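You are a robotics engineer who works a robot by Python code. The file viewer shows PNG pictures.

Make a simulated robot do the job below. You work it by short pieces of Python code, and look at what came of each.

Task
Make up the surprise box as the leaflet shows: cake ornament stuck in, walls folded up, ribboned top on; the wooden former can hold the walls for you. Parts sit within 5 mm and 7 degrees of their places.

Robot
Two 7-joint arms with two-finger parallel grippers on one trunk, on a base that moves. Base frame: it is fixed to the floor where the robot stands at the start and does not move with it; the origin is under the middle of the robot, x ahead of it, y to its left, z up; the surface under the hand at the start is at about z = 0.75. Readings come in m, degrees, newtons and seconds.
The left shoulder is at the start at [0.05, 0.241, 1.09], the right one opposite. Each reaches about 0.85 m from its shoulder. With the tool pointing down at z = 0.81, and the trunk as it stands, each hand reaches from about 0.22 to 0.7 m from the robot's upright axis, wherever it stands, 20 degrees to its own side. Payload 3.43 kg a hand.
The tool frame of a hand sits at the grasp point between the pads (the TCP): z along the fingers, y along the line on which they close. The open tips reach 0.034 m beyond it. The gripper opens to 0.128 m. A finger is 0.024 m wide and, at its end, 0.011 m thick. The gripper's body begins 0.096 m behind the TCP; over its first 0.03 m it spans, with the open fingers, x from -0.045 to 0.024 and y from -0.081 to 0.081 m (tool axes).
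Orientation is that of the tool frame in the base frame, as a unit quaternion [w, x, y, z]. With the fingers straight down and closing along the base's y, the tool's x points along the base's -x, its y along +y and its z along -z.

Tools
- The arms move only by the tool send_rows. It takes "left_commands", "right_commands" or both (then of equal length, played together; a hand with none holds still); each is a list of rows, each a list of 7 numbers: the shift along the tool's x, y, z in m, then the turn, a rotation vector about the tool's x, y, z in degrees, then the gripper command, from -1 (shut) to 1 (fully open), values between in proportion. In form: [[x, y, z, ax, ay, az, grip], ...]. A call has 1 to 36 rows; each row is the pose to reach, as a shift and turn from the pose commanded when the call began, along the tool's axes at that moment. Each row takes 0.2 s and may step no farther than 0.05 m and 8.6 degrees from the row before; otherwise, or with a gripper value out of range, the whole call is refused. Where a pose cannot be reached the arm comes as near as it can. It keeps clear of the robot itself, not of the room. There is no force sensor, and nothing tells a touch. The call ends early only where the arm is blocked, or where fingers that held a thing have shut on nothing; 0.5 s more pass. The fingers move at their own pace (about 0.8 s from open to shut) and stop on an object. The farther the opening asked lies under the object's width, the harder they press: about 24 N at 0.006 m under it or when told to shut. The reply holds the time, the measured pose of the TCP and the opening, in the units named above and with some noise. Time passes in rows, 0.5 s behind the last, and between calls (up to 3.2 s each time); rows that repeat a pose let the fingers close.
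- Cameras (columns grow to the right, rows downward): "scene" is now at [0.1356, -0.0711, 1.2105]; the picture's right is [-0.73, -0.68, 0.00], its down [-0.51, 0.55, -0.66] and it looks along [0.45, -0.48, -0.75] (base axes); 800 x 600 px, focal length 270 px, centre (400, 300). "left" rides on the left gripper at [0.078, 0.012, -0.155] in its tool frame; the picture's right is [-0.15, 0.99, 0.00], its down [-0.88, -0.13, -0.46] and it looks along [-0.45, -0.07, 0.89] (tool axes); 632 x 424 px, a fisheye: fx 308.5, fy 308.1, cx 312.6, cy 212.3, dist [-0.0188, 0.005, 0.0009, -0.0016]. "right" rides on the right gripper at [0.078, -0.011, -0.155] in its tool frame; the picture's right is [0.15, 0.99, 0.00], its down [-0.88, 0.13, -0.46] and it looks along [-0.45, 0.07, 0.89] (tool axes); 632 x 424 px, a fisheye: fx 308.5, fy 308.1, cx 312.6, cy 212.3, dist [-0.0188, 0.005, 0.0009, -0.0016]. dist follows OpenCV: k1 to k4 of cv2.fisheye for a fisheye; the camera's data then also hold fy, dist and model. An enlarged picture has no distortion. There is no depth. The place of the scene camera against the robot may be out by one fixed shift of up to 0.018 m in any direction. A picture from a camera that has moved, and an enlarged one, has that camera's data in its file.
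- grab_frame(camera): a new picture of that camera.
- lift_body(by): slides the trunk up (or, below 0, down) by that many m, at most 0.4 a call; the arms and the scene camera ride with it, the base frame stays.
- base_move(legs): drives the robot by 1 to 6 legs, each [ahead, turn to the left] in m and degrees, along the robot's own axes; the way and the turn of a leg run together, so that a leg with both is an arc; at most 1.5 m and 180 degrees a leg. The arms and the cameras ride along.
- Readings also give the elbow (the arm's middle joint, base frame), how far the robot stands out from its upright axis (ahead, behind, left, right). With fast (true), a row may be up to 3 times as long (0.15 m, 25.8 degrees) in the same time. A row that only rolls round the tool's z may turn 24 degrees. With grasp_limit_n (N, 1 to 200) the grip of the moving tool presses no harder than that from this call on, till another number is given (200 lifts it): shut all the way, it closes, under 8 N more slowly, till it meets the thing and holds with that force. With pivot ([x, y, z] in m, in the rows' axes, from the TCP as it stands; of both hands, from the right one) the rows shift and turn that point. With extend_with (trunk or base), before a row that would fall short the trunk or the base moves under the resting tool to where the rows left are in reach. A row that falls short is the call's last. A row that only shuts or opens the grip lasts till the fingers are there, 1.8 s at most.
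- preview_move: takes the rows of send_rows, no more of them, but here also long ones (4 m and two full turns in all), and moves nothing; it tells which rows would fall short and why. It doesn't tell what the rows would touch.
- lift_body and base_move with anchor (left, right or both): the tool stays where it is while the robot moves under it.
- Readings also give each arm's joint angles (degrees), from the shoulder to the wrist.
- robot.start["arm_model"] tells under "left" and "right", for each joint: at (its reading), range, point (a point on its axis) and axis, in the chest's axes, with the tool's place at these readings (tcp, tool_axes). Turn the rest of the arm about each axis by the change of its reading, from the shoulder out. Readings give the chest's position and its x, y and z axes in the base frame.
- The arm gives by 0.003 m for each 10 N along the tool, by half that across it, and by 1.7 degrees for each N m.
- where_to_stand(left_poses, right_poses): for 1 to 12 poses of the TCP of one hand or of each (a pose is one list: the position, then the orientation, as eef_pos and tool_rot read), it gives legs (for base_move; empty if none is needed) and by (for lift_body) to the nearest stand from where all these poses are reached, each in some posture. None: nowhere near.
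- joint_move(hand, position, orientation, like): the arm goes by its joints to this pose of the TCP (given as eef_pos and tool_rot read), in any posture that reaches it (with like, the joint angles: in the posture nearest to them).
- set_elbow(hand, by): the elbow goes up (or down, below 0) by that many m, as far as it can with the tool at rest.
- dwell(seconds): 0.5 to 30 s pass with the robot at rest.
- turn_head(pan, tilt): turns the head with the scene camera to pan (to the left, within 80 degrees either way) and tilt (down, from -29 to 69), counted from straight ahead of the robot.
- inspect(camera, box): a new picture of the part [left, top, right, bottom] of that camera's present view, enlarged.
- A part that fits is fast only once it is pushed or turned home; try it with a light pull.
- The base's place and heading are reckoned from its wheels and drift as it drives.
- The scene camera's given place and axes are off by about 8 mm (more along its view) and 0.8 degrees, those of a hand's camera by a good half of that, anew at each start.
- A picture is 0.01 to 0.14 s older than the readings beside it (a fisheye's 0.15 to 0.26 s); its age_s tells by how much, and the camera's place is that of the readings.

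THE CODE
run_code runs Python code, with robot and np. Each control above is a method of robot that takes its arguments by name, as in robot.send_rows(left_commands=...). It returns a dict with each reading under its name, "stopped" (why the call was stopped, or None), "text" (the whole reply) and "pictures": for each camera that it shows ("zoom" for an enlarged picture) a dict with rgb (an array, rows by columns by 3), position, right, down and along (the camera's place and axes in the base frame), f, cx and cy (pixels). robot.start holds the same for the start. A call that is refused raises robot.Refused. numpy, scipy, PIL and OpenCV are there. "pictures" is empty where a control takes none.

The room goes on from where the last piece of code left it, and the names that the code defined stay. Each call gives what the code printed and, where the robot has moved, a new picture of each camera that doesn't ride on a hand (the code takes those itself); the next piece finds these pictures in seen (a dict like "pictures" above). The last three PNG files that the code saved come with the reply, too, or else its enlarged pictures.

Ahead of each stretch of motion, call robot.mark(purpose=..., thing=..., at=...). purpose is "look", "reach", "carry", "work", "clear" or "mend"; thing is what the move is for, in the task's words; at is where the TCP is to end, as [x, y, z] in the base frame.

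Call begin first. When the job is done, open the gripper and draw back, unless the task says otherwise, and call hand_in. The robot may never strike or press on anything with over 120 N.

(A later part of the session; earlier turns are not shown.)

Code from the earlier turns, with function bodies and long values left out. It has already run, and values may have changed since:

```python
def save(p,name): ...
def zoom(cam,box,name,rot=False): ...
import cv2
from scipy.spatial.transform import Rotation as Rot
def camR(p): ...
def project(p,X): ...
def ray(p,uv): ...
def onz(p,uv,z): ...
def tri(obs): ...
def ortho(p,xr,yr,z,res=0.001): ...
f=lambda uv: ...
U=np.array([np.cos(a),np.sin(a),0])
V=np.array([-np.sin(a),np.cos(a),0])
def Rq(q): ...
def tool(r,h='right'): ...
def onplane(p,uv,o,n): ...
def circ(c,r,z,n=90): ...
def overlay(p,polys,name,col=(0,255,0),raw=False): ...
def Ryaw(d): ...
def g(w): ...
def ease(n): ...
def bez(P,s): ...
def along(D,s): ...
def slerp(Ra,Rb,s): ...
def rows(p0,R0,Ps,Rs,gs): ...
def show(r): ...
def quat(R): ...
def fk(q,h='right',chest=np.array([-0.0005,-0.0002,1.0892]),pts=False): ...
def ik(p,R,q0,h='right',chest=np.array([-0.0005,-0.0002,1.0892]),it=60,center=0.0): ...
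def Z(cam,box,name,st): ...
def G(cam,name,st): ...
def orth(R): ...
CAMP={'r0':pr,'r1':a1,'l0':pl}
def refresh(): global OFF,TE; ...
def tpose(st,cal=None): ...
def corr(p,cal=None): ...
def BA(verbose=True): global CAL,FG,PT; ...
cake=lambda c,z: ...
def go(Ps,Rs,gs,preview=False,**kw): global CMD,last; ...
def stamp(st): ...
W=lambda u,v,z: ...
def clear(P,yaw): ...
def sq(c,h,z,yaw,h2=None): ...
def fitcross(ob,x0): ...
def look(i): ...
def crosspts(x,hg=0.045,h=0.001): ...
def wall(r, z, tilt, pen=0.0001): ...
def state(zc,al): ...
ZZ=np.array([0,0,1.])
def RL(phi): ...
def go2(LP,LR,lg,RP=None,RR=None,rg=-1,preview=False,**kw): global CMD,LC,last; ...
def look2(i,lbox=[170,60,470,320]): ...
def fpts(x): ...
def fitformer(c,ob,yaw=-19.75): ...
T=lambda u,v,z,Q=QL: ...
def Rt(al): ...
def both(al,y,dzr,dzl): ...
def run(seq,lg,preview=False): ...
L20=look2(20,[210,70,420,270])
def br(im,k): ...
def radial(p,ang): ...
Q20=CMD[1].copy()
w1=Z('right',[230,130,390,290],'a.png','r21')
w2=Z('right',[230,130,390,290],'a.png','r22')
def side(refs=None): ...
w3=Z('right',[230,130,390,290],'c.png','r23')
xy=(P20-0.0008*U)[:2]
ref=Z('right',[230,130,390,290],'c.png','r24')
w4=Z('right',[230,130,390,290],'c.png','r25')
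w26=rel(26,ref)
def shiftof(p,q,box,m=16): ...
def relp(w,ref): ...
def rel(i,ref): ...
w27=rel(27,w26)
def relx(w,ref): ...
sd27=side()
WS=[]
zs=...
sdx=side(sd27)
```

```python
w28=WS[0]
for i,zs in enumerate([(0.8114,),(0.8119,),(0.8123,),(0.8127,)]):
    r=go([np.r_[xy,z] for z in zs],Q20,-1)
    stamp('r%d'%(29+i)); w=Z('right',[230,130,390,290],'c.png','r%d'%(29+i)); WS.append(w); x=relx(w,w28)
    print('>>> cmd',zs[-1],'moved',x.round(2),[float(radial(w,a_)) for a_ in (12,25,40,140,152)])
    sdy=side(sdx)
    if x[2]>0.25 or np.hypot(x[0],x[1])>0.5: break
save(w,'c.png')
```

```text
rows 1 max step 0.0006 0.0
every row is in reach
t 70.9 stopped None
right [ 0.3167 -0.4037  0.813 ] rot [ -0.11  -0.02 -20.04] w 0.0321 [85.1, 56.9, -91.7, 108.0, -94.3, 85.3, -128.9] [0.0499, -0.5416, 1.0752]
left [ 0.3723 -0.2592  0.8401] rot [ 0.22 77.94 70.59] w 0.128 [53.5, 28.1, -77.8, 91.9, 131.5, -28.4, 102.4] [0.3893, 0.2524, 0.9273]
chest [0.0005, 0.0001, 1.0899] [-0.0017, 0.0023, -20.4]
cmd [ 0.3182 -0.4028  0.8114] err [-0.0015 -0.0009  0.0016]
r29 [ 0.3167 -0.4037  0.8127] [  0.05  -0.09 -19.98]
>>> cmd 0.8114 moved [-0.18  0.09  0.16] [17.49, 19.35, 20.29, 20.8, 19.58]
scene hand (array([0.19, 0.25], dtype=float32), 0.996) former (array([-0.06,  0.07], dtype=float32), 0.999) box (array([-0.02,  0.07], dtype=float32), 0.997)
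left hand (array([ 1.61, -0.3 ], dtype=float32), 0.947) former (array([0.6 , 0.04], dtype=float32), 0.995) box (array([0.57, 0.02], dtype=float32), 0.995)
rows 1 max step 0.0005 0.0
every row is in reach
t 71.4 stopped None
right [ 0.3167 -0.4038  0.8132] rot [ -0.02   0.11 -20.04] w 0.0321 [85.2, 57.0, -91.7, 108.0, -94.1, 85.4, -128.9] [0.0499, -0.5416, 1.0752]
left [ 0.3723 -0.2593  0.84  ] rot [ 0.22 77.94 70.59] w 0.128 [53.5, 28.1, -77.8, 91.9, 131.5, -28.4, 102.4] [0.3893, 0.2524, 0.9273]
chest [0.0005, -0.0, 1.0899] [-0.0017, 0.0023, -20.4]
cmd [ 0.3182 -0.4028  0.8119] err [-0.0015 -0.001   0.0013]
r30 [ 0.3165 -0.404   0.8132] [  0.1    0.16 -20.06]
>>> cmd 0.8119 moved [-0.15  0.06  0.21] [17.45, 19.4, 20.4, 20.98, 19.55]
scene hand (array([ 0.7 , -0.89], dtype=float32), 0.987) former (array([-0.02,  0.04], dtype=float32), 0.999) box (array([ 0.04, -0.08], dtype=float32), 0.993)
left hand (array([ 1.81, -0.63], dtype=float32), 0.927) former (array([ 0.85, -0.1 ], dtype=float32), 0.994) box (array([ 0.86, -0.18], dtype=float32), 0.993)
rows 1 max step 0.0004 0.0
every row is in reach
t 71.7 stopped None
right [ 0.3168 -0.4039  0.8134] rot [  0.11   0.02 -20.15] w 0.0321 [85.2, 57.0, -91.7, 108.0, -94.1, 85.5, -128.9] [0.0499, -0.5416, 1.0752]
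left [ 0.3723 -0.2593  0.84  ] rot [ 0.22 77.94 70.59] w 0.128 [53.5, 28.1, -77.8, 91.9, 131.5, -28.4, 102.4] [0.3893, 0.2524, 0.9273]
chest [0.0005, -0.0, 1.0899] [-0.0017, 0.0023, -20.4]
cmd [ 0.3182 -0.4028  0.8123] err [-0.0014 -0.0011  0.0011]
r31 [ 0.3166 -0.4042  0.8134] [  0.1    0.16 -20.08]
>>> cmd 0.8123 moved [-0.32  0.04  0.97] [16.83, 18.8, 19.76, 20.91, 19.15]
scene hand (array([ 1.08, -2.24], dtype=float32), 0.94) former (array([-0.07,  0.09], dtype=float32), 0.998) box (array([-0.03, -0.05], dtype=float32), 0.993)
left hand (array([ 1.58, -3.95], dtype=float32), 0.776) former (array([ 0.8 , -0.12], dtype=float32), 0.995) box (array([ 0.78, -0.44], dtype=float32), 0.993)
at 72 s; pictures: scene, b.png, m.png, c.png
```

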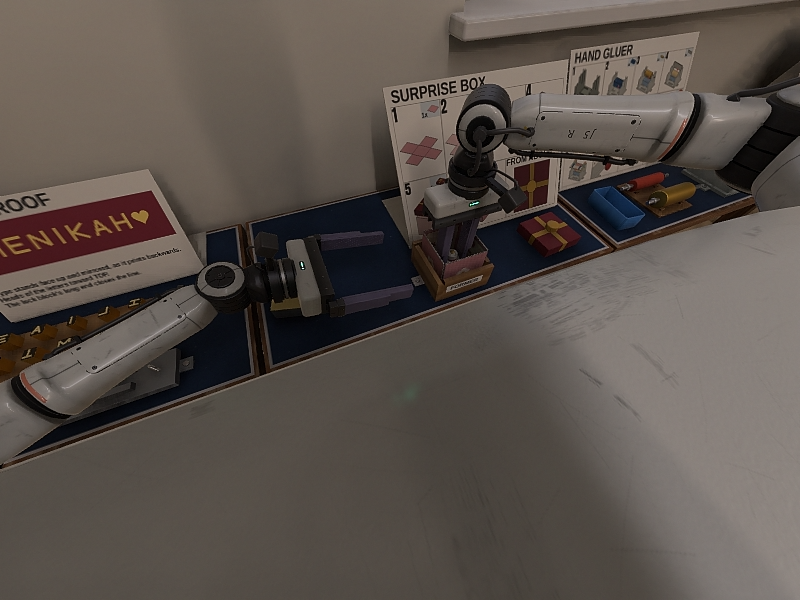

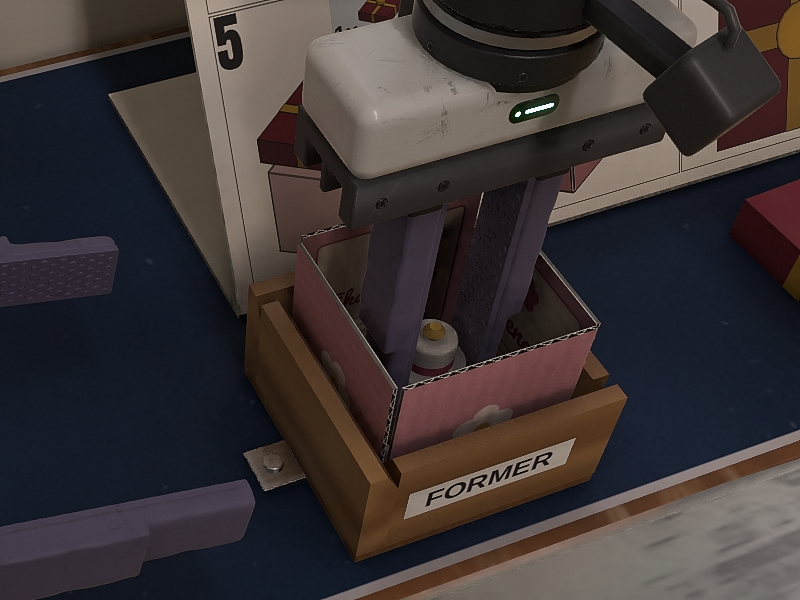

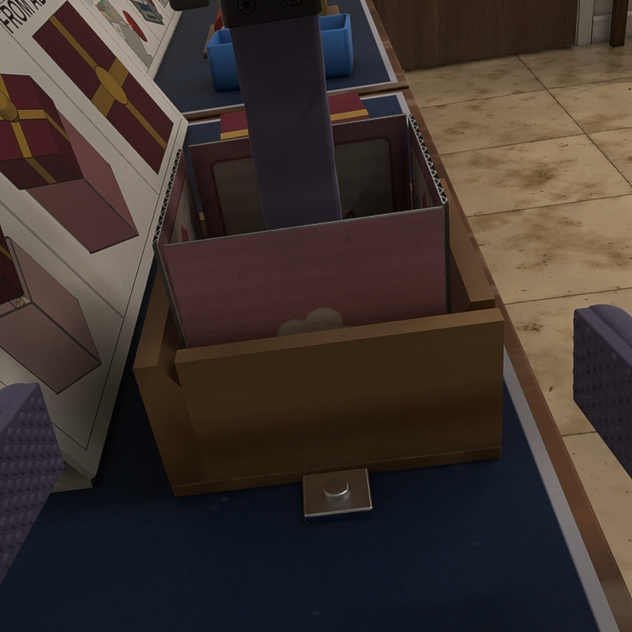

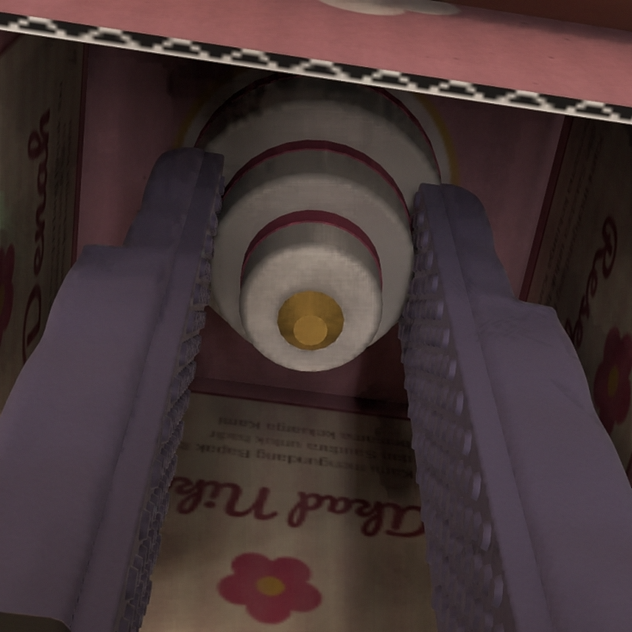

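```python
def rel6(p,q):
    # p,q: full fisheye frames of the right camera; motion of the cake's foot and the hand's turn, from the fixed scene
    c=corr(p); foot=TE[p['st']][0]-[0,0,0.0565]; A=[];b=[]
    pats=[((150,18,200,45),0.0),((250,18,330,50),0.0),((520,30,560,80),0.0),((200,70,250,100),0.807),((400,100,445,130),0.807),((280,75,380,100),0.79),((30,110,90,190),0.775),((30,230,90,280),0.79),((560,230,600,300),0.777)]
    for box,z in pats:
        X=onz(c,((box[0]+box[2])/2,(box[1]+box[3])/2),z)
        J=[project(c,X-0.001*d)-project(c,X) for d in (U,V,ZZ)]+[(project(c,foot+Rot.from_rotvec(-d*np.radians(0.1)).apply(X-foot))-project(c,X))*10 for d in (U,V,ZZ)]
        try: sh,cc=shiftof(p,q,box,8)
        except Exception: continue
        if cc>0.8: A.append(np.array(J).T); b.append(sh)
    A=np.vstack(A); b=np.concatenate(b); x=np.linalg.lstsq(A,b,rcond=None)[0]; return x.round(2),np.abs(A@x-b).max().round(2),len(b)
stamp('r32'); w32=Z('right',[230,130,390,290],'c.png','r32'); relp(w32,w27); relp(w32,w28); sdy=side(sdx)
for s_ in ('r20','r24','r25','r26','r28','r29','r30','r31','r32'): print(s_,rel6(CAMP['r27'],CAMP[s_]),CAMP[s_]['age_s'])
save(CAMP['r32'],'c.png')
```

```text
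r32 [ 0.3166 -0.4042  0.8134] [  0.1    0.16 -20.08]
hand moved u,v,z mm [ 0.01 -0.08  0.77] res [ 0.3 -0.3 -0.5  0.2 -0.1  0.3  0.1 -0.4  0.4 -0.1] [16.84, 18.76, 19.79, 20.58, 19.18]
hand moved u,v,z mm [-0.32  0.04  0.97] res [-0.   0.1  0.1 -0.1 -0.  -0.  -0.1  0.  -0.1  0.1] [16.84, 18.76, 19.79, 20.58, 19.18]
scene hand (array([ 1.08, -2.25], dtype=float32), 0.94) former (array([-0.08,  0.09], dtype=float32), 0.998) box (array([-0.03, -0.06], dtype=float32), 0.992)
left hand (array([ 1.61, -3.92], dtype=float32), 0.777) former (array([ 0.8 , -0.14], dtype=float32), 0.995) box (array([ 0.8 , -0.46], dtype=float32), 0.992)
r20 (array([ 1.  , -0.25,  0.02, -0.01, -0.12,  0.  ]), np.float64(0.23), 18) 0.195
r24 (array([ 0.25,  0.01,  0.02, -0.02, -0.03,  0.  ]), np.float64(0.16), 18) 0.227
r25 (array([ 0.84, -0.34,  0.95,  0.07, -0.05,  0.01]), np.float64(0.31), 18) 0.226
r26 (array([ 0.38, -0.3 ,  2.37,  0.08,  0.01,  0.03]), np.float64(0.25), 18) 0.225
r28 (array([ 0.11, -0.06, -0.09,  0.08,  0.06,  0.03]), np.float64(0.1), 18) 0.224
r29 (array([ 0.15, -0.05, -0.02,  0.02, -0.03,  0.03]), np.float64(0.14), 18) 0.224
r30 (array([ 0.14, -0.03,  0.06,  0.05, -0.01,  0.03]), np.float64(0.09), 18) 0.224
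r31 (array([-0.16,  0.02,  0.91,  0.07,  0.07,  0.04]), np.float64(0.16), 18) 0.224
r32 (array([-0.16,  0.01,  0.91,  0.07,  0.07,  0.03]), np.float64(0.15), 18) 0.224
at 72 s; pictures: b.png, m.png, c.png
```

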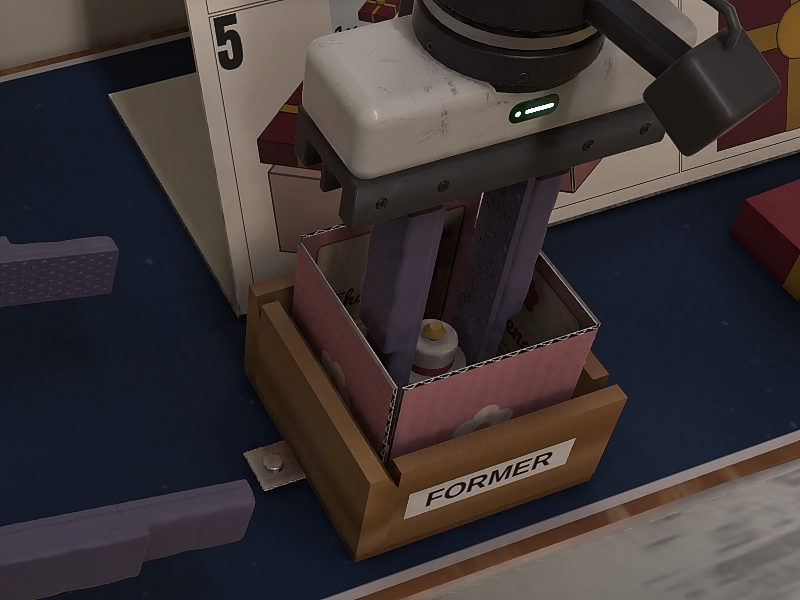

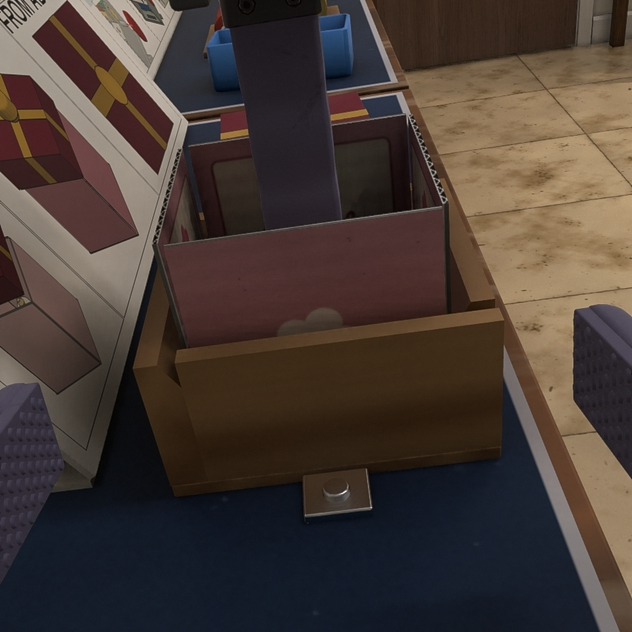

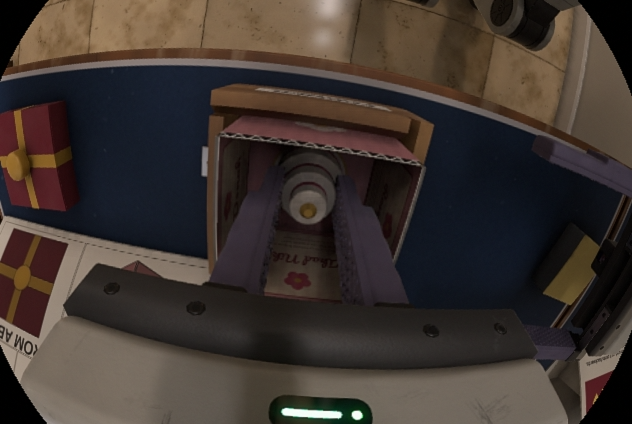

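```python
robot.mark(purpose='mend',thing='cake ornament, lifted clear and pressed home again',at=[float(xy[0]),float(xy[1]),0.811])
zs=(0.818,0.828,0.836,0.836,0.830,0.822,0.816,0.813,0.812,0.812,0.812,0.812)
r=go([np.r_[xy,z] for z in zs],Q20,-1)
w33=rel(33,w27); print(rel6(CAMP['r27'],CAMP['r33'])); sd33=side(sd27); print('left hi',shiftof(sd27[0],sd33[0],(200,150,340,225)),shiftof(sd27[0],sd33[0],(380,470,520,540)))
```

```text
rows 12 max step 0.01 0.0
every row is in reach
t 74.2 stopped None
right [ 0.3169 -0.4034  0.8132] rot [  0.09   0.13 -19.92] w 0.0321 [84.8, 56.9, -91.2, 108.0, -94.3, 85.7, -128.9] [0.0496, -0.5404, 1.0743]
left [ 0.3723 -0.2593  0.8399] rot [ 0.22 77.94 70.59] w 0.128 [53.5, 28.1, -77.8, 91.9, 131.5, -28.4, 102.4] [0.3916, 0.2489, 0.9254]
chest [0.0005, -0.0, 1.0899] [-0.0017, 0.0023, -20.4]
cmd [ 0.3182 -0.4028  0.812 ] err [-0.0013 -0.0006  0.0012]
r33 [ 0.3167 -0.4037  0.8132] [  0.11   0.15 -20.06]
hand moved u,v,z mm [-0.09  0.38  0.49] res [ 0.2 -0.3 -0.4  0.2 -0.1  0.3  0.1 -0.2  0.4 -0.2] [14.44, 16.36, 17.43, 21.6, 21.09]
(array([-0.25,  0.47,  0.67,  0.06,  0.08,  0.04]), np.float64(0.14), 18)
scene hand (array([ 0.35, -1.67], dtype=float32), 0.961) former (array([0.32, 0.21], dtype=float32), 0.998) box (array([0.38, 0.02], dtype=float32), 0.993)
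left hand (array([ 1.26, -3.01], dtype=float32), 0.839) former (array([ 1.23, -0.59], dtype=float32), 0.992) box (array([ 1.35, -1.1 ], dtype=float32), 0.991)
left hi (array([ 2.06, -5.8 ], dtype=float32), 0.966) (array([ 1.59, -1.58], dtype=float32), 0.994)
at 74 s; pictures: scene, a.png, b.png, m.png
```

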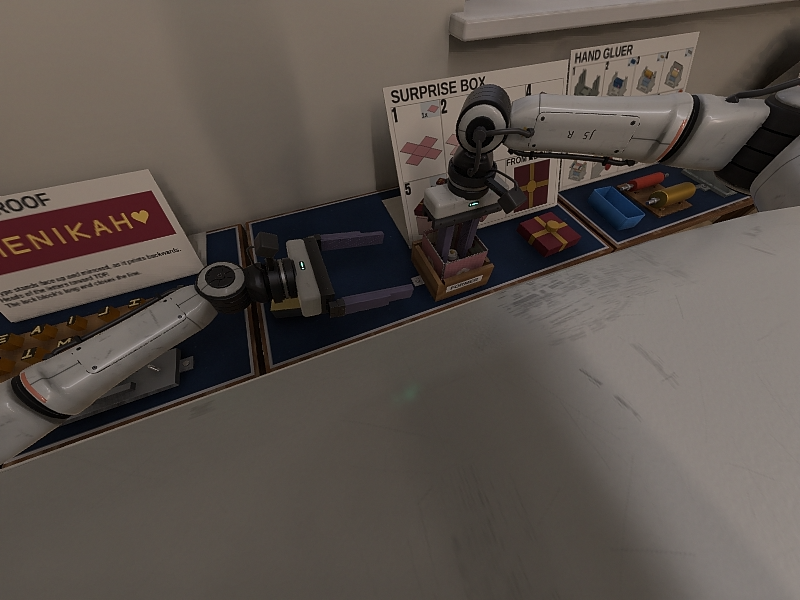

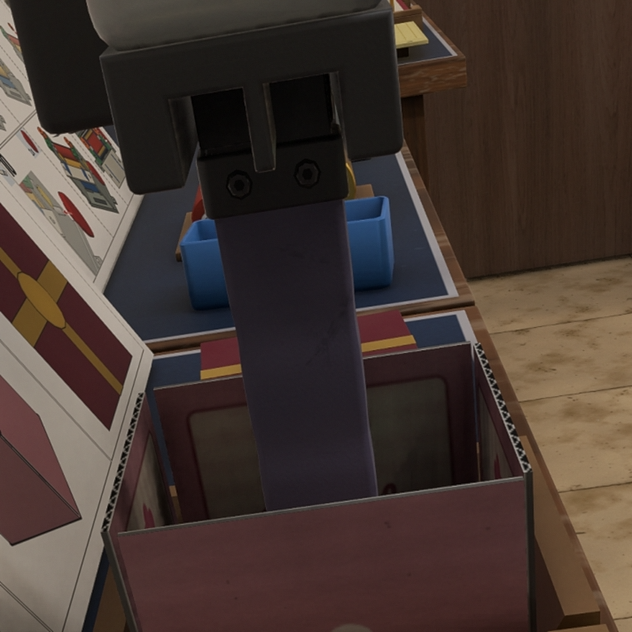

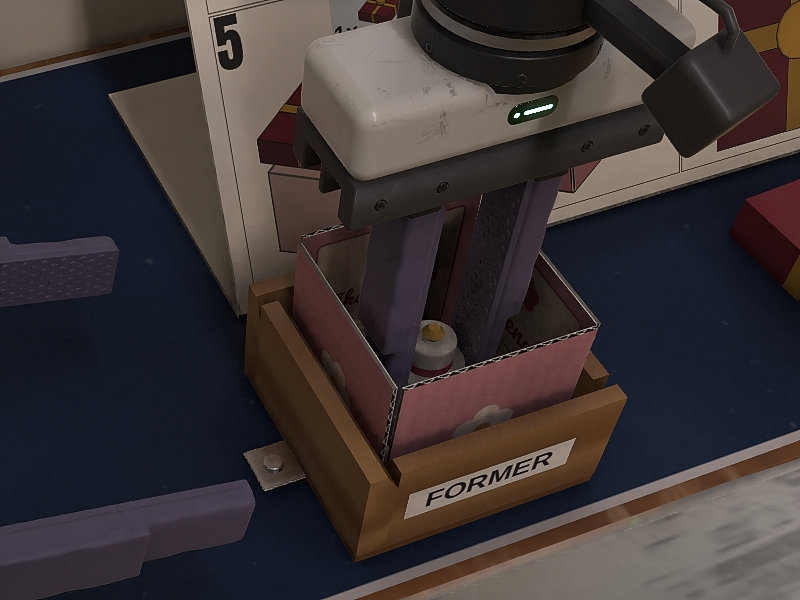

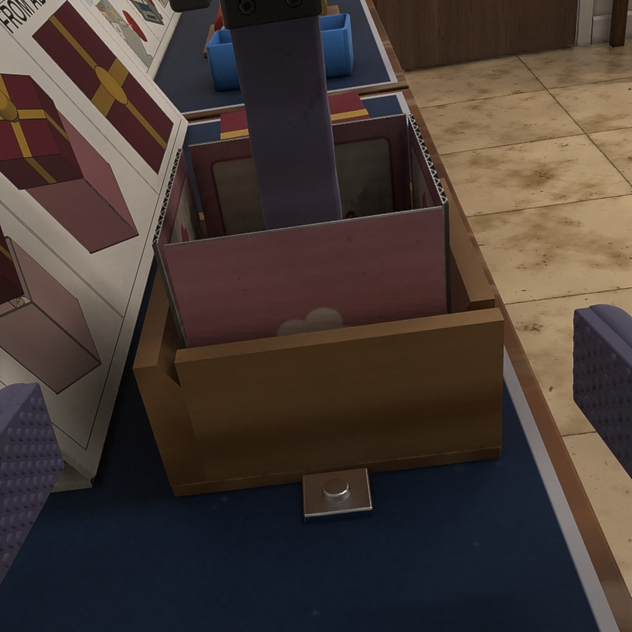

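```python
zs=(0.8114,0.8105,0.809,0.8073,0.806,0.806,0.806,0.806,0.806,0.806,0.806)
r=go([np.r_[xy,z] for z in zs],Q20,-1)
w34=rel(34,w33); sd34=side(sd33); print(rel6(CAMP['r33'],CAMP['r34']))
hi=lambda a,b:print('left hi',shiftof(a[0],b[0],(200,150,340,225)),shiftof(a[0],b[0],(380,470,520,540)))
hi(sd33,sd34)
robot.mark(purpose='work',thing='cake ornament, light pull to check that it sticks',at=[float(xy[0]),float(xy[1]),0.8116])
zs=(0.807,0.8088,0.8103,0.8112,0.8116,0.8116,0.8116,0.8116,0.8116)
r=go([np.r_[xy,z] for z in zs],Q20,-1)
w35=rel(35,w34); sd35=side(sd34); print(rel6(CAMP['r34'],CAMP['r35'])); hi(sd34,sd35)
```

```text
rows 11 max step 0.0017 0.0
every row is in reach
t 76.5 stopped None
right [ 0.3181 -0.4039  0.8125] rot [  0.     0.   -20.04] w 0.0321 [84.6, 56.8, -91.1, 107.7, -94.5, 85.6, -129.1] [0.0522, -0.5412, 1.0735]
left [ 0.3717 -0.2589  0.8403] rot [ 0.02 77.89 70.34] w 0.128 [53.5, 28.1, -77.8, 91.8, 131.5, -28.4, 102.3] [0.3916, 0.2489, 0.9254]
chest [0.0, -0.0002, 1.0901] [-0.0017, 0.0023, -20.4]
cmd [ 0.3182 -0.4028  0.806 ] err [-0.0001 -0.0011  0.0065]
r34 [ 0.318  -0.4038  0.8127] [ -0.05   0.02 -20.1 ]
hand moved u,v,z mm [ 1.02 -0.47 -0.49] res [-0.3  0.3  0.5 -0.2  0.1 -0.2 -0.1  0.2 -0.4  0.1] [19.38, 22.11, 23.86, 22.84, 20.43]
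scene hand (array([-1.46,  0.39], dtype=float32), 0.984) former (array([-0.5 , -0.29], dtype=float32), 0.997) box (array([-0.72, -0.05], dtype=float32), 0.99)
left hand (array([-5.1 ,  4.47], dtype=float32), 0.77) former (array([-1.75,  0.8 ], dtype=float32), 0.993) box (array([-2. ,  1.4], dtype=float32), 0.986)
(array([ 1.12, -0.55, -0.66, -0.07, -0.17, -0.06]), np.float64(0.3), 18)
left hi (array([-8.07,  7.17], dtype=float32), 0.932) (array([-2.56,  2.05], dtype=float32), 0.993)
rows 9 max step 0.0018 0.0
every row is in reach
t 78.4 stopped None
right [ 0.318  -0.4047  0.8142] rot [  0.09   0.13 -20.04] w 0.0321 [84.7, 56.9, -91.0, 107.8, -94.3, 85.8, -129.1] [0.0519, -0.5442, 1.072]
left [ 0.3723 -0.2593  0.84  ] rot [ 0.47 78.02 70.79] w 0.128 [53.5, 28.1, -77.8, 91.9, 131.5, -28.4, 102.4] [0.3927, 0.2506, 0.9268]
chest [0.0, 0.0002, 1.0898] [-0.0017, 0.0023, -20.4]
cmd [ 0.3182 -0.4028  0.8116] err [-0.0002 -0.0019  0.0026]
r35 [ 0.3181 -0.4043  0.814 ] [  0.12  -0.05 -20.04]
hand moved u,v,z mm [ 0.05 -0.14  1.03] res [ 0.3 -0.3 -0.5  0.2 -0.1  0.3  0.1 -0.2  0.5 -0.1] [19.38, 22.4, 24.94, 23.56, 20.4]
scene hand (array([ 2.06, -3.07], dtype=float32), 0.917) former (array([0.47, 0.29], dtype=float32), 0.997) box (array([0.7 , 0.07], dtype=float32), 0.992)
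left hand (array([ 1.62, -5.71], dtype=float32), 0.724) former (array([ 2.  , -0.68], dtype=float32), 0.992) box (array([ 2.22, -1.16], dtype=float32), 0.983)
(array([-0.1 , -0.02,  1.13,  0.09,  0.04,  0.04]), np.float64(0.18), 18)
left hi (array([ 2.69, -9.38], dtype=float32), 0.961) (array([ 2.98, -1.67], dtype=float32), 0.992)
at 78 s; pictures: scene, a.png, b.png, m.png
```

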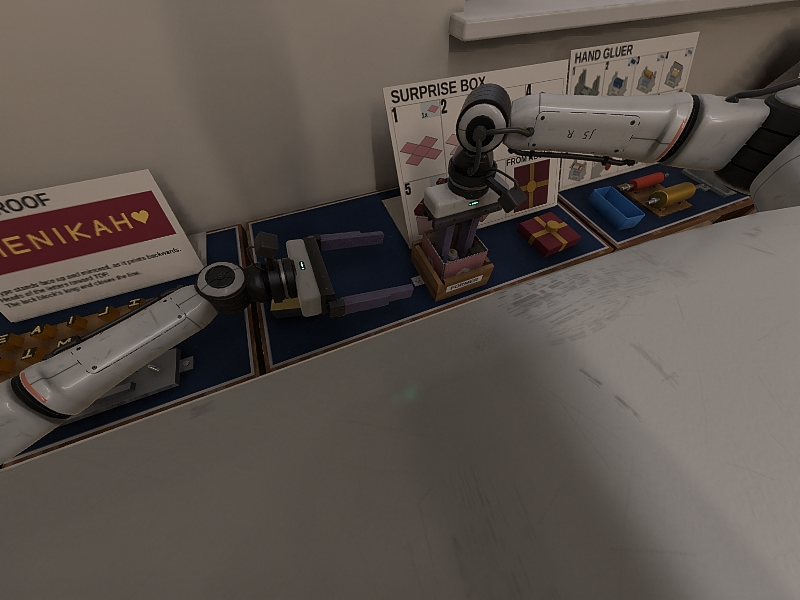

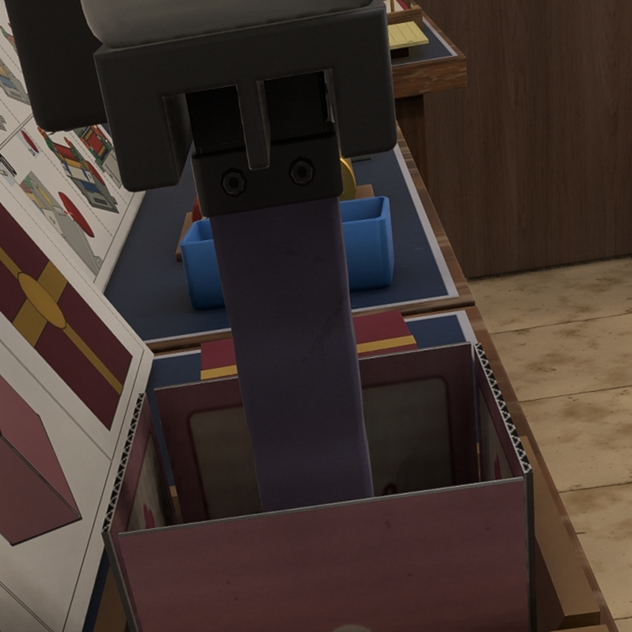

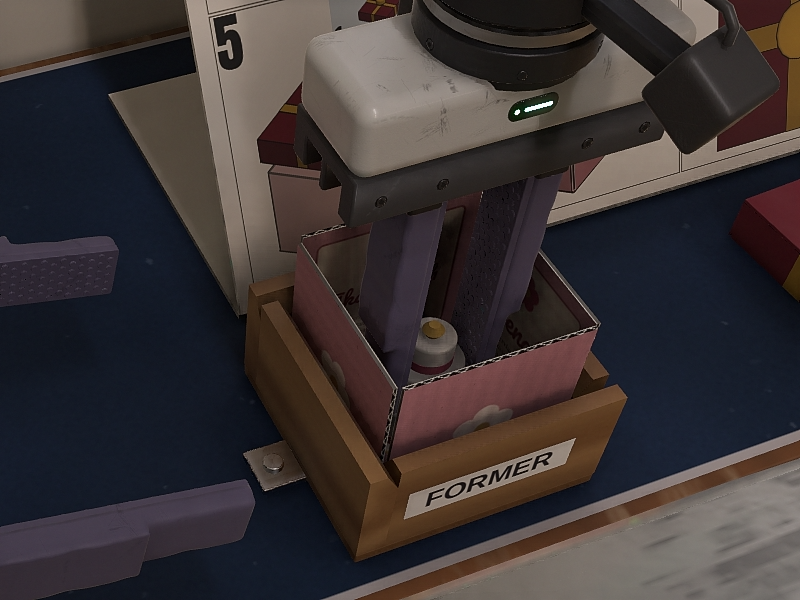

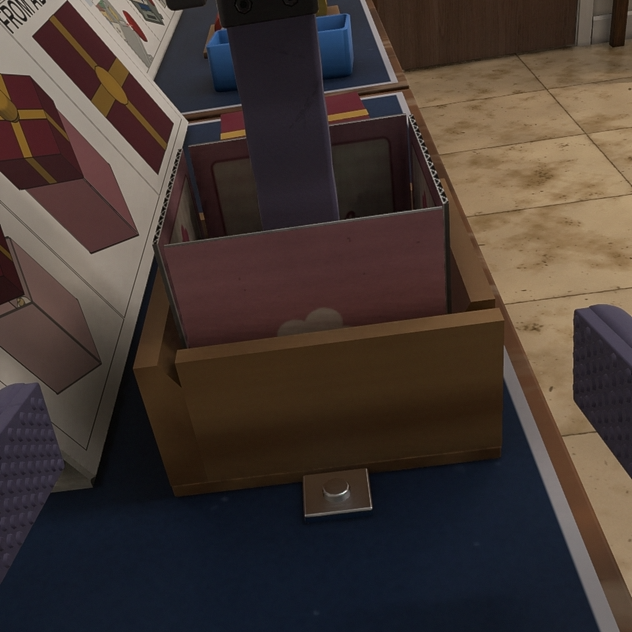

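```python
robot.mark(purpose='mend',thing='cake ornament, lifted clear and pressed home again',at=[float(xy[0]),float(xy[1]),0.811])
zs=(0.818,0.828,0.836,0.836,0.830,0.822,0.816,0.813,0.812,0.812,0.812,0.812)
r=go([np.r_[xy,z] for z in zs],Q20,-1)
w36=rel(36,w34); print(rel6(CAMP['r34'],CAMP['r36'])); sd36=side(sd34); hi(sd34,sd36)
```

```text
rows 12 max step 0.01 0.0
every row is in reach
t 80.9 stopped None
right [ 0.3174 -0.4034  0.8125] rot [  0.09   0.13 -20.04] w 0.0321 [87.0, 57.0, -93.1, 108.1, -93.2, 85.1, -128.9] [0.0493, -0.5383, 1.0752]
left [ 0.3722 -0.2593  0.8399] rot [ 0.47 78.02 70.79] w 0.128 [54.0, 28.2, -77.9, 92.3, 131.5, -28.2, 102.9] [0.3906, 0.2509, 0.9217]
chest [-0.0002, -0.0001, 1.0882] [-0.0017, 0.0023, -20.4]
cmd [ 0.3182 -0.4028  0.812 ] err [-0.0008 -0.0006  0.0005]
r36 [ 0.3171 -0.4033  0.8129] [  0.14   0.17 -20.02]
hand moved u,v,z mm [-0.75 -0.02  1.65] res [ 0.3 -0.3 -0.4  0.2 -0.1  0.3  0.  -0.3  0.5 -0.2] [17.2, 19.61, 21.21, 21.67, 19.62]
(array([-0.92,  0.08,  1.88,  0.11,  0.17,  0.06]), np.float64(0.23), 18)
scene hand (array([  5.23, -10.92], dtype=float32), 0.753) former (array([ 1.89, -4.11], dtype=float32), 0.988) box (array([ 2.58, -5.36], dtype=float32), 0.971)
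left hand (array([ 3.66, -9.09], dtype=float32), 0.564) former (array([ 1.63, -0.78], dtype=float32), 0.992) box (array([ 1.95, -1.42], dtype=float32), 0.985)
left hi (array([  6.  , -14.56], dtype=float32), 0.944) (array([ 2.59, -2.12], dtype=float32), 0.992)
at 81 s; pictures: scene, a.png, b.png, m.png
```

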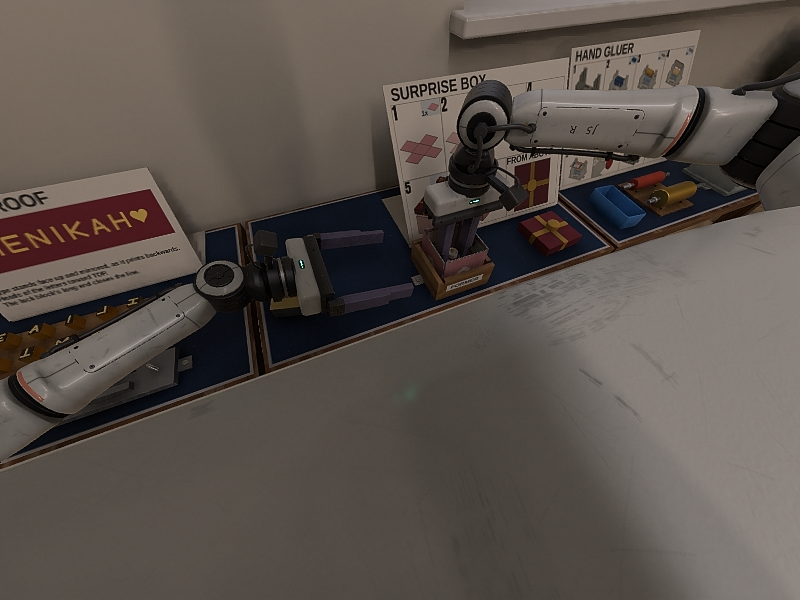

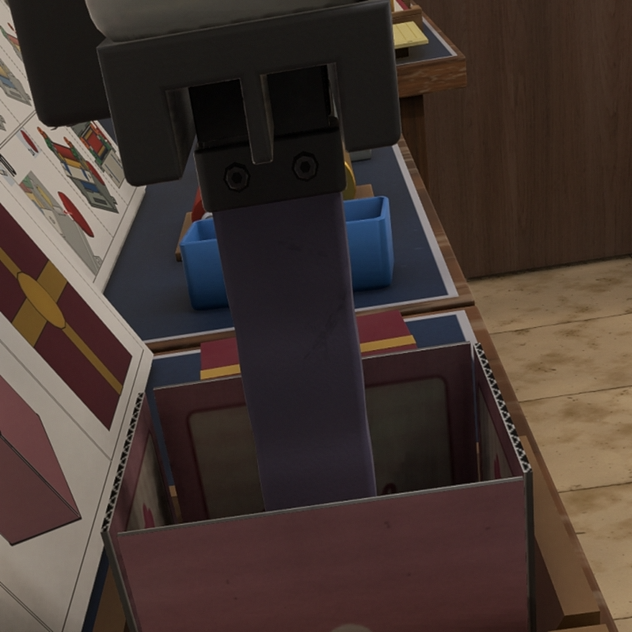

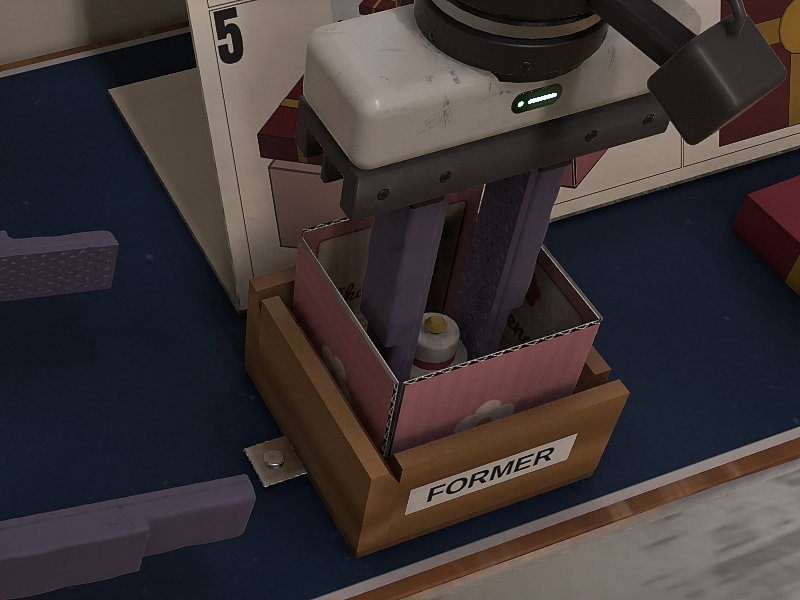

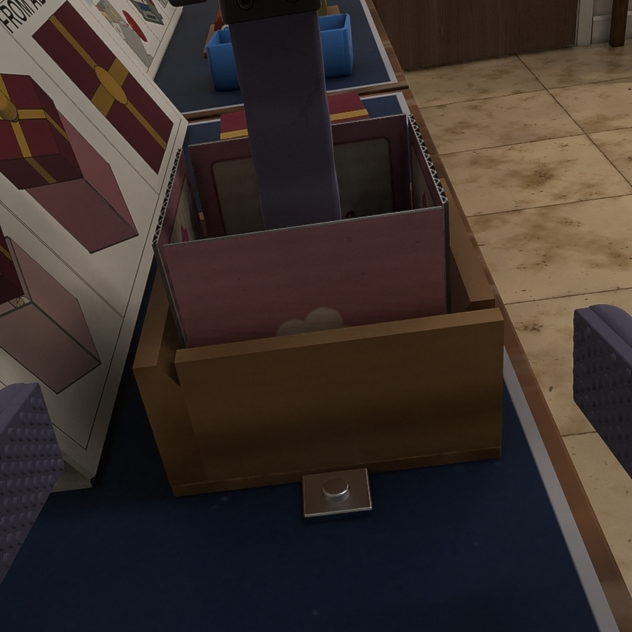

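```python
zs=(0.811,0.810,0.8085,0.806,0.8035,0.8015,0.8005)
r=go([np.r_[xy,z] for z in zs],Q20,-1)
r=robot.dwell(seconds=10); last=r; show(r)
w37=rel(37,w36); print(rel6(CAMP['r36'],CAMP['r37'])); sd37=side(sd36); hi(sd36,sd37)
robot.mark(purpose='work',thing='cake ornament, light pull to check that it sticks',at=[float(xy[0]),float(xy[1]),0.811])
zs=(0.802,0.805,0.8075,0.8088,0.8092,0.8092,0.8092,0.8092)
r=go([np.r_[xy,z] for z in zs],Q20,-1)
w38=rel(38,w37); print(rel6(CAMP['r37'],CAMP['r38'])); sd38=side(sd37); hi(sd37,sd38)
```

```text
rows 7 max step 0.0025 0.0
every row is in reach
t 82.4 stopped None
right [ 0.3177 -0.405   0.8117] rot [  0.     0.   -20.04] w 0.0321 [86.5, 56.8, -93.1, 107.7, -93.5, 84.9, -129.0] [0.0537, -0.5391, 1.0749]
left [ 0.3697 -0.258   0.8405] rot [ 0.02 77.89 70.34] w 0.128 [53.9, 28.2, -77.9, 92.2, 131.5, -28.2, 102.8] [0.3898, 0.2506, 0.923]
chest [-0.0004, 0.0015, 1.0874] [-0.0017, 0.0023, -20.5]
cmd [ 0.3182 -0.4028  0.8005] err [-0.0005 -0.0022  0.0112]
t 92.4 stopped None
right [ 0.3177 -0.4049  0.8117] rot [  0.     0.   -20.04] w 0.0321 [86.6, 56.8, -93.1, 107.8, -93.6, 84.9, -129.0] [0.0537, -0.5391, 1.0749]
left [ 0.3697 -0.258   0.8408] rot [ 0.02 77.89 70.34] w 0.128 [54.0, 28.2, -77.9, 92.3, 131.5, -28.2, 102.9] [0.3896, 0.249, 0.9237]
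chest [-0.0003, 0.0015, 1.0872] [-0.0017, 0.0023, -20.4]
r37 [ 0.3176 -0.4042  0.8117] [  0.04  -0.08 -20.1 ]
hand moved u,v,z mm [ 0.12  0.09 -1.71] res [-0.5  0.6  0.6 -0.1  0.  -0.3 -0.   0.1 -0.4 -0.1] [17.93, 19.92, 20.96, 21.82, 19.47]
(array([ 0.37, -0.06, -1.99, -0.13, -0.12, -0.07]), np.float64(0.34), 18)
scene hand (array([-2.79,  4.36], dtype=float32), 0.838) former (array([-0.79, -0.44], dtype=float32), 0.996) box (array([-1.14, -0.09], dtype=float32), 0.986)
left hand (array([-1.88, 11.38], dtype=float32), 0.642) former (array([-2.09,  1.62], dtype=float32), 0.991) box (array([-2.81,  2.89], dtype=float32), 0.981)
left hi (array([-2.84, 17.55], dtype=float32), 0.838) (array([-3.31,  4.14], dtype=float32), 0.994)
rows 8 max step 0.003 0.0
every row is in reach
t 94.1 stopped None
right [ 0.3177 -0.405   0.8117] rot [  0.     0.   -20.04] w 0.0321 [86.6, 56.9, -93.0, 108.0, -93.5, 85.0, -128.9] [0.0521, -0.5424, 1.0748]
left [ 0.3715 -0.2593  0.8403] rot [ 0.3  77.84 70.69] w 0.128 [54.0, 28.3, -77.9, 92.3, 131.4, -28.2, 102.9] [0.3917, 0.2503, 0.9243]
chest [-0.0014, -0.0001, 1.0874] [-0.0017, 0.0023, -20.4]
cmd [ 0.3182 -0.4028  0.8092] err [-0.0005 -0.0022  0.0025]
r38 [ 0.3176 -0.4043  0.8117] [  0.1   -0.01 -20.1 ]
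hand moved u,v,z mm [ 0.08 -0.08 -0.04] res [ 0.2 -0.2 -0.4  0.2 -0.1  0.2  0.2 -0.3  0.4 -0.1] [17.86, 19.93, 20.97, 21.72, 19.28]
(array([-0.07,  0.01,  0.07,  0.08,  0.04,  0.04]), np.float64(0.15), 18)
scene hand (array([ 1.26, -0.63], dtype=float32), 0.991) former (array([0.69, 0.38], dtype=float32), 0.997) box (array([0.91, 0.25], dtype=float32), 0.992)
left hand (array([ 2.4 , -1.94], dtype=float32), 0.9) former (array([ 2.26, -0.81], dtype=float32), 0.991) box (array([ 2.72, -1.19], dtype=float32), 0.978)
left hi (array([ 4.2 , -3.42], dtype=float32), 0.973) (array([ 3.47, -1.71], dtype=float32), 0.99)
at 94 s; pictures: scene, a.png, b.png, m.png
```

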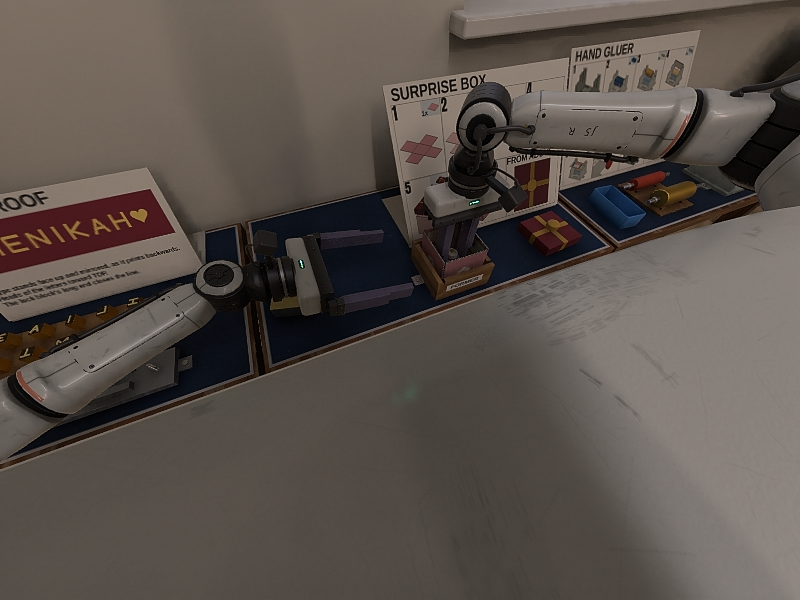

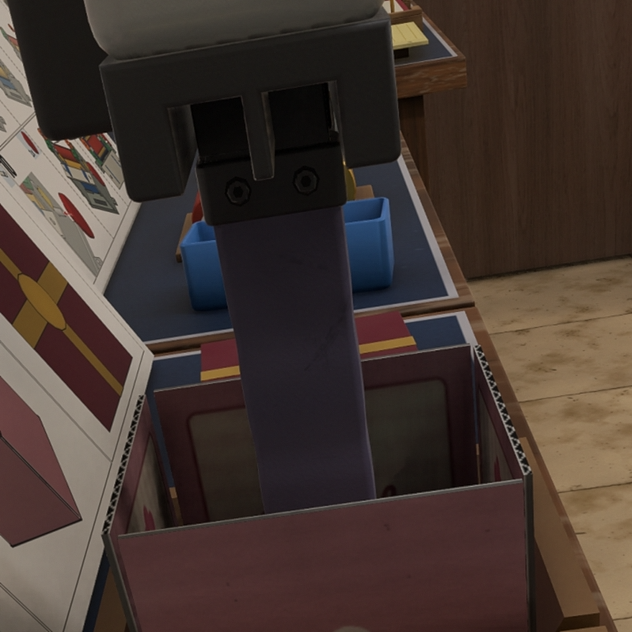

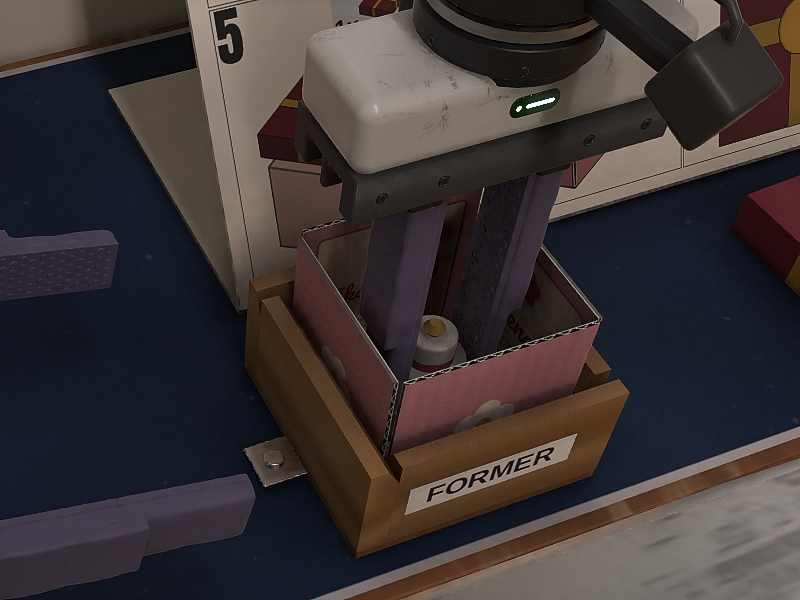

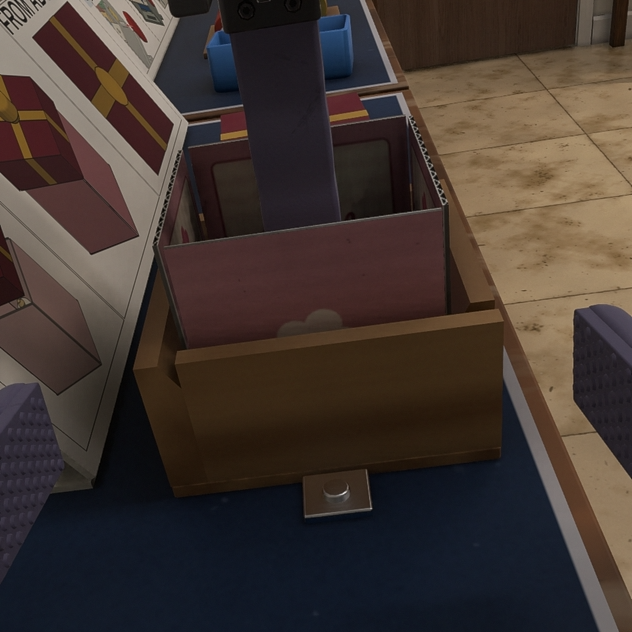

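```python
import io,contextlib
def quiet(fn,*a,**k):
    with contextlib.redirect_stdout(io.StringIO()): return fn(*a,**k)
for i,z in enumerate((0.8097,0.8101,0.8104,0.8107,0.8110,0.8113,0.8117,0.8121,0.8126)):
    r=quiet(go,[np.r_[xy,z]]*4,Q20,-1); st='r%d'%(39+i)
    quiet(stamp,st); w=Z('right',[230,130,390,290],'c.png',st); x=relx(w,w38); x6=rel6(CAMP['r38'],CAMP[st])[0]; sd=side()
    print('cmd',z,'t',r['t'],'read',r['right_eef_pos'],r['chest position'],'vs box',x.round(2),'vs room',x6,[float(radial(w,a_)) for a_ in (12,25,40,140,152)]); hi(sd38,sd)
    if x6[2]>0.3: break
save(w,'c.png')
```

```text
cmd 0.8097 t 95.0 read [0.3177, -0.405, 0.8117] [-0.0013, -0.0002, 1.0874] vs box [ 0.02 -0.   -0.01] vs room [-0.02  0.02  0.07  0.01  0.01  0.01] [17.94, 19.91, 20.78, 21.26, 19.32]
left hi (array([-0.49, -1.65], dtype=float32), 0.977) (array([-0.19, -1.09], dtype=float32), 0.997)
cmd 0.8101 t 95.9 read [0.3177, -0.405, 0.8117] [-0.0013, -0.0002, 1.0874] vs box [ 0.01 -0.01 -0.01] vs room [-0.02  0.01  0.09  0.01  0.01  0.  ] [17.97, 20.01, 20.86, 19.85, 19.37]
left hi (array([-0.53, -2.07], dtype=float32), 0.978) (array([-0.25, -1.36], dtype=float32), 0.996)
cmd 0.8104 t 96.8 read [0.3177, -0.405, 0.8117] [-0.0013, -0.0002, 1.0874] vs box [ 0.01 -0.01 -0.01] vs room [-0.03  0.    0.09  0.01  0.01 -0.  ] [17.9, 19.95, 20.8, 20.48, 19.28]
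left hi (array([-0.63, -2.5 ], dtype=float32), 0.975) (array([-0.28, -1.65], dtype=float32), 0.996)
cmd 0.8107 t 97.7 read [0.3177, -0.405, 0.8117] [-0.0012, -0.0003, 1.0874] vs box [ 0.02 -0.02 -0.  ] vs room [-0.03  0.01  0.11  0.02  0.02  0.01] [17.88, 19.89, 20.85, 20.7, 19.32]
left hi (array([-0.14, -2.98], dtype=float32), 0.978) (array([ 0.13, -1.81], dtype=float32), 0.996)
cmd 0.811 t 98.6 read [0.3177, -0.4051, 0.8117] [-0.0012, -0.0003, 1.0874] vs box [ 0.04 -0.03 -0.02] vs room [-0.04  0.    0.09  0.03  0.02  0.01] [17.96, 19.99, 20.88, 20.55, 19.47]
left hi (array([-0.23, -3.24], dtype=float32), 0.977) (array([ 0.14, -2.06], dtype=float32), 0.996)
cmd 0.8113 t 99.5 read [0.3177, -0.4051, 0.8117] [-0.0012, -0.0003, 1.0874] vs box [ 0.05 -0.02 -0.02] vs room [-0.05 -0.    0.13  0.03  0.02  0.01] [17.86, 19.92, 20.87, 20.7, 19.37]
left hi (array([-0.42, -3.31], dtype=float32), 0.973) (array([ 0.06, -2.12], dtype=float32), 0.996)
cmd 0.8117 t 100.4 read [0.3177, -0.4051, 0.8117] [-0.0012, -0.0003, 1.0874] vs box [ 0.05 -0.02 -0.02] vs room [-0.05  0.01  0.12  0.03  0.03  0.01] [18.0, 19.98, 20.82, 20.71, 19.25]
left hi (array([-0.42, -3.41], dtype=float32), 0.974) (array([ 0.09, -2.23], dtype=float32), 0.996)
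cmd 0.8121 t 101.3 read [0.3171, -0.4035, 0.813] [-0.0012, -0.0003, 1.0874] vs box [ 0.02 -0.01  0.9 ] vs room [-0.11  0.03  1.07  0.05  0.05  0.04] [17.57, 19.91, 21.25, 21.67, 19.59]
left hi (array([-1.4 , -9.65], dtype=float32), 0.956) (array([ 0.05, -2.61], dtype=float32), 0.996)
at 101 s; pictures: scene, b.png, m.png, c.png
```

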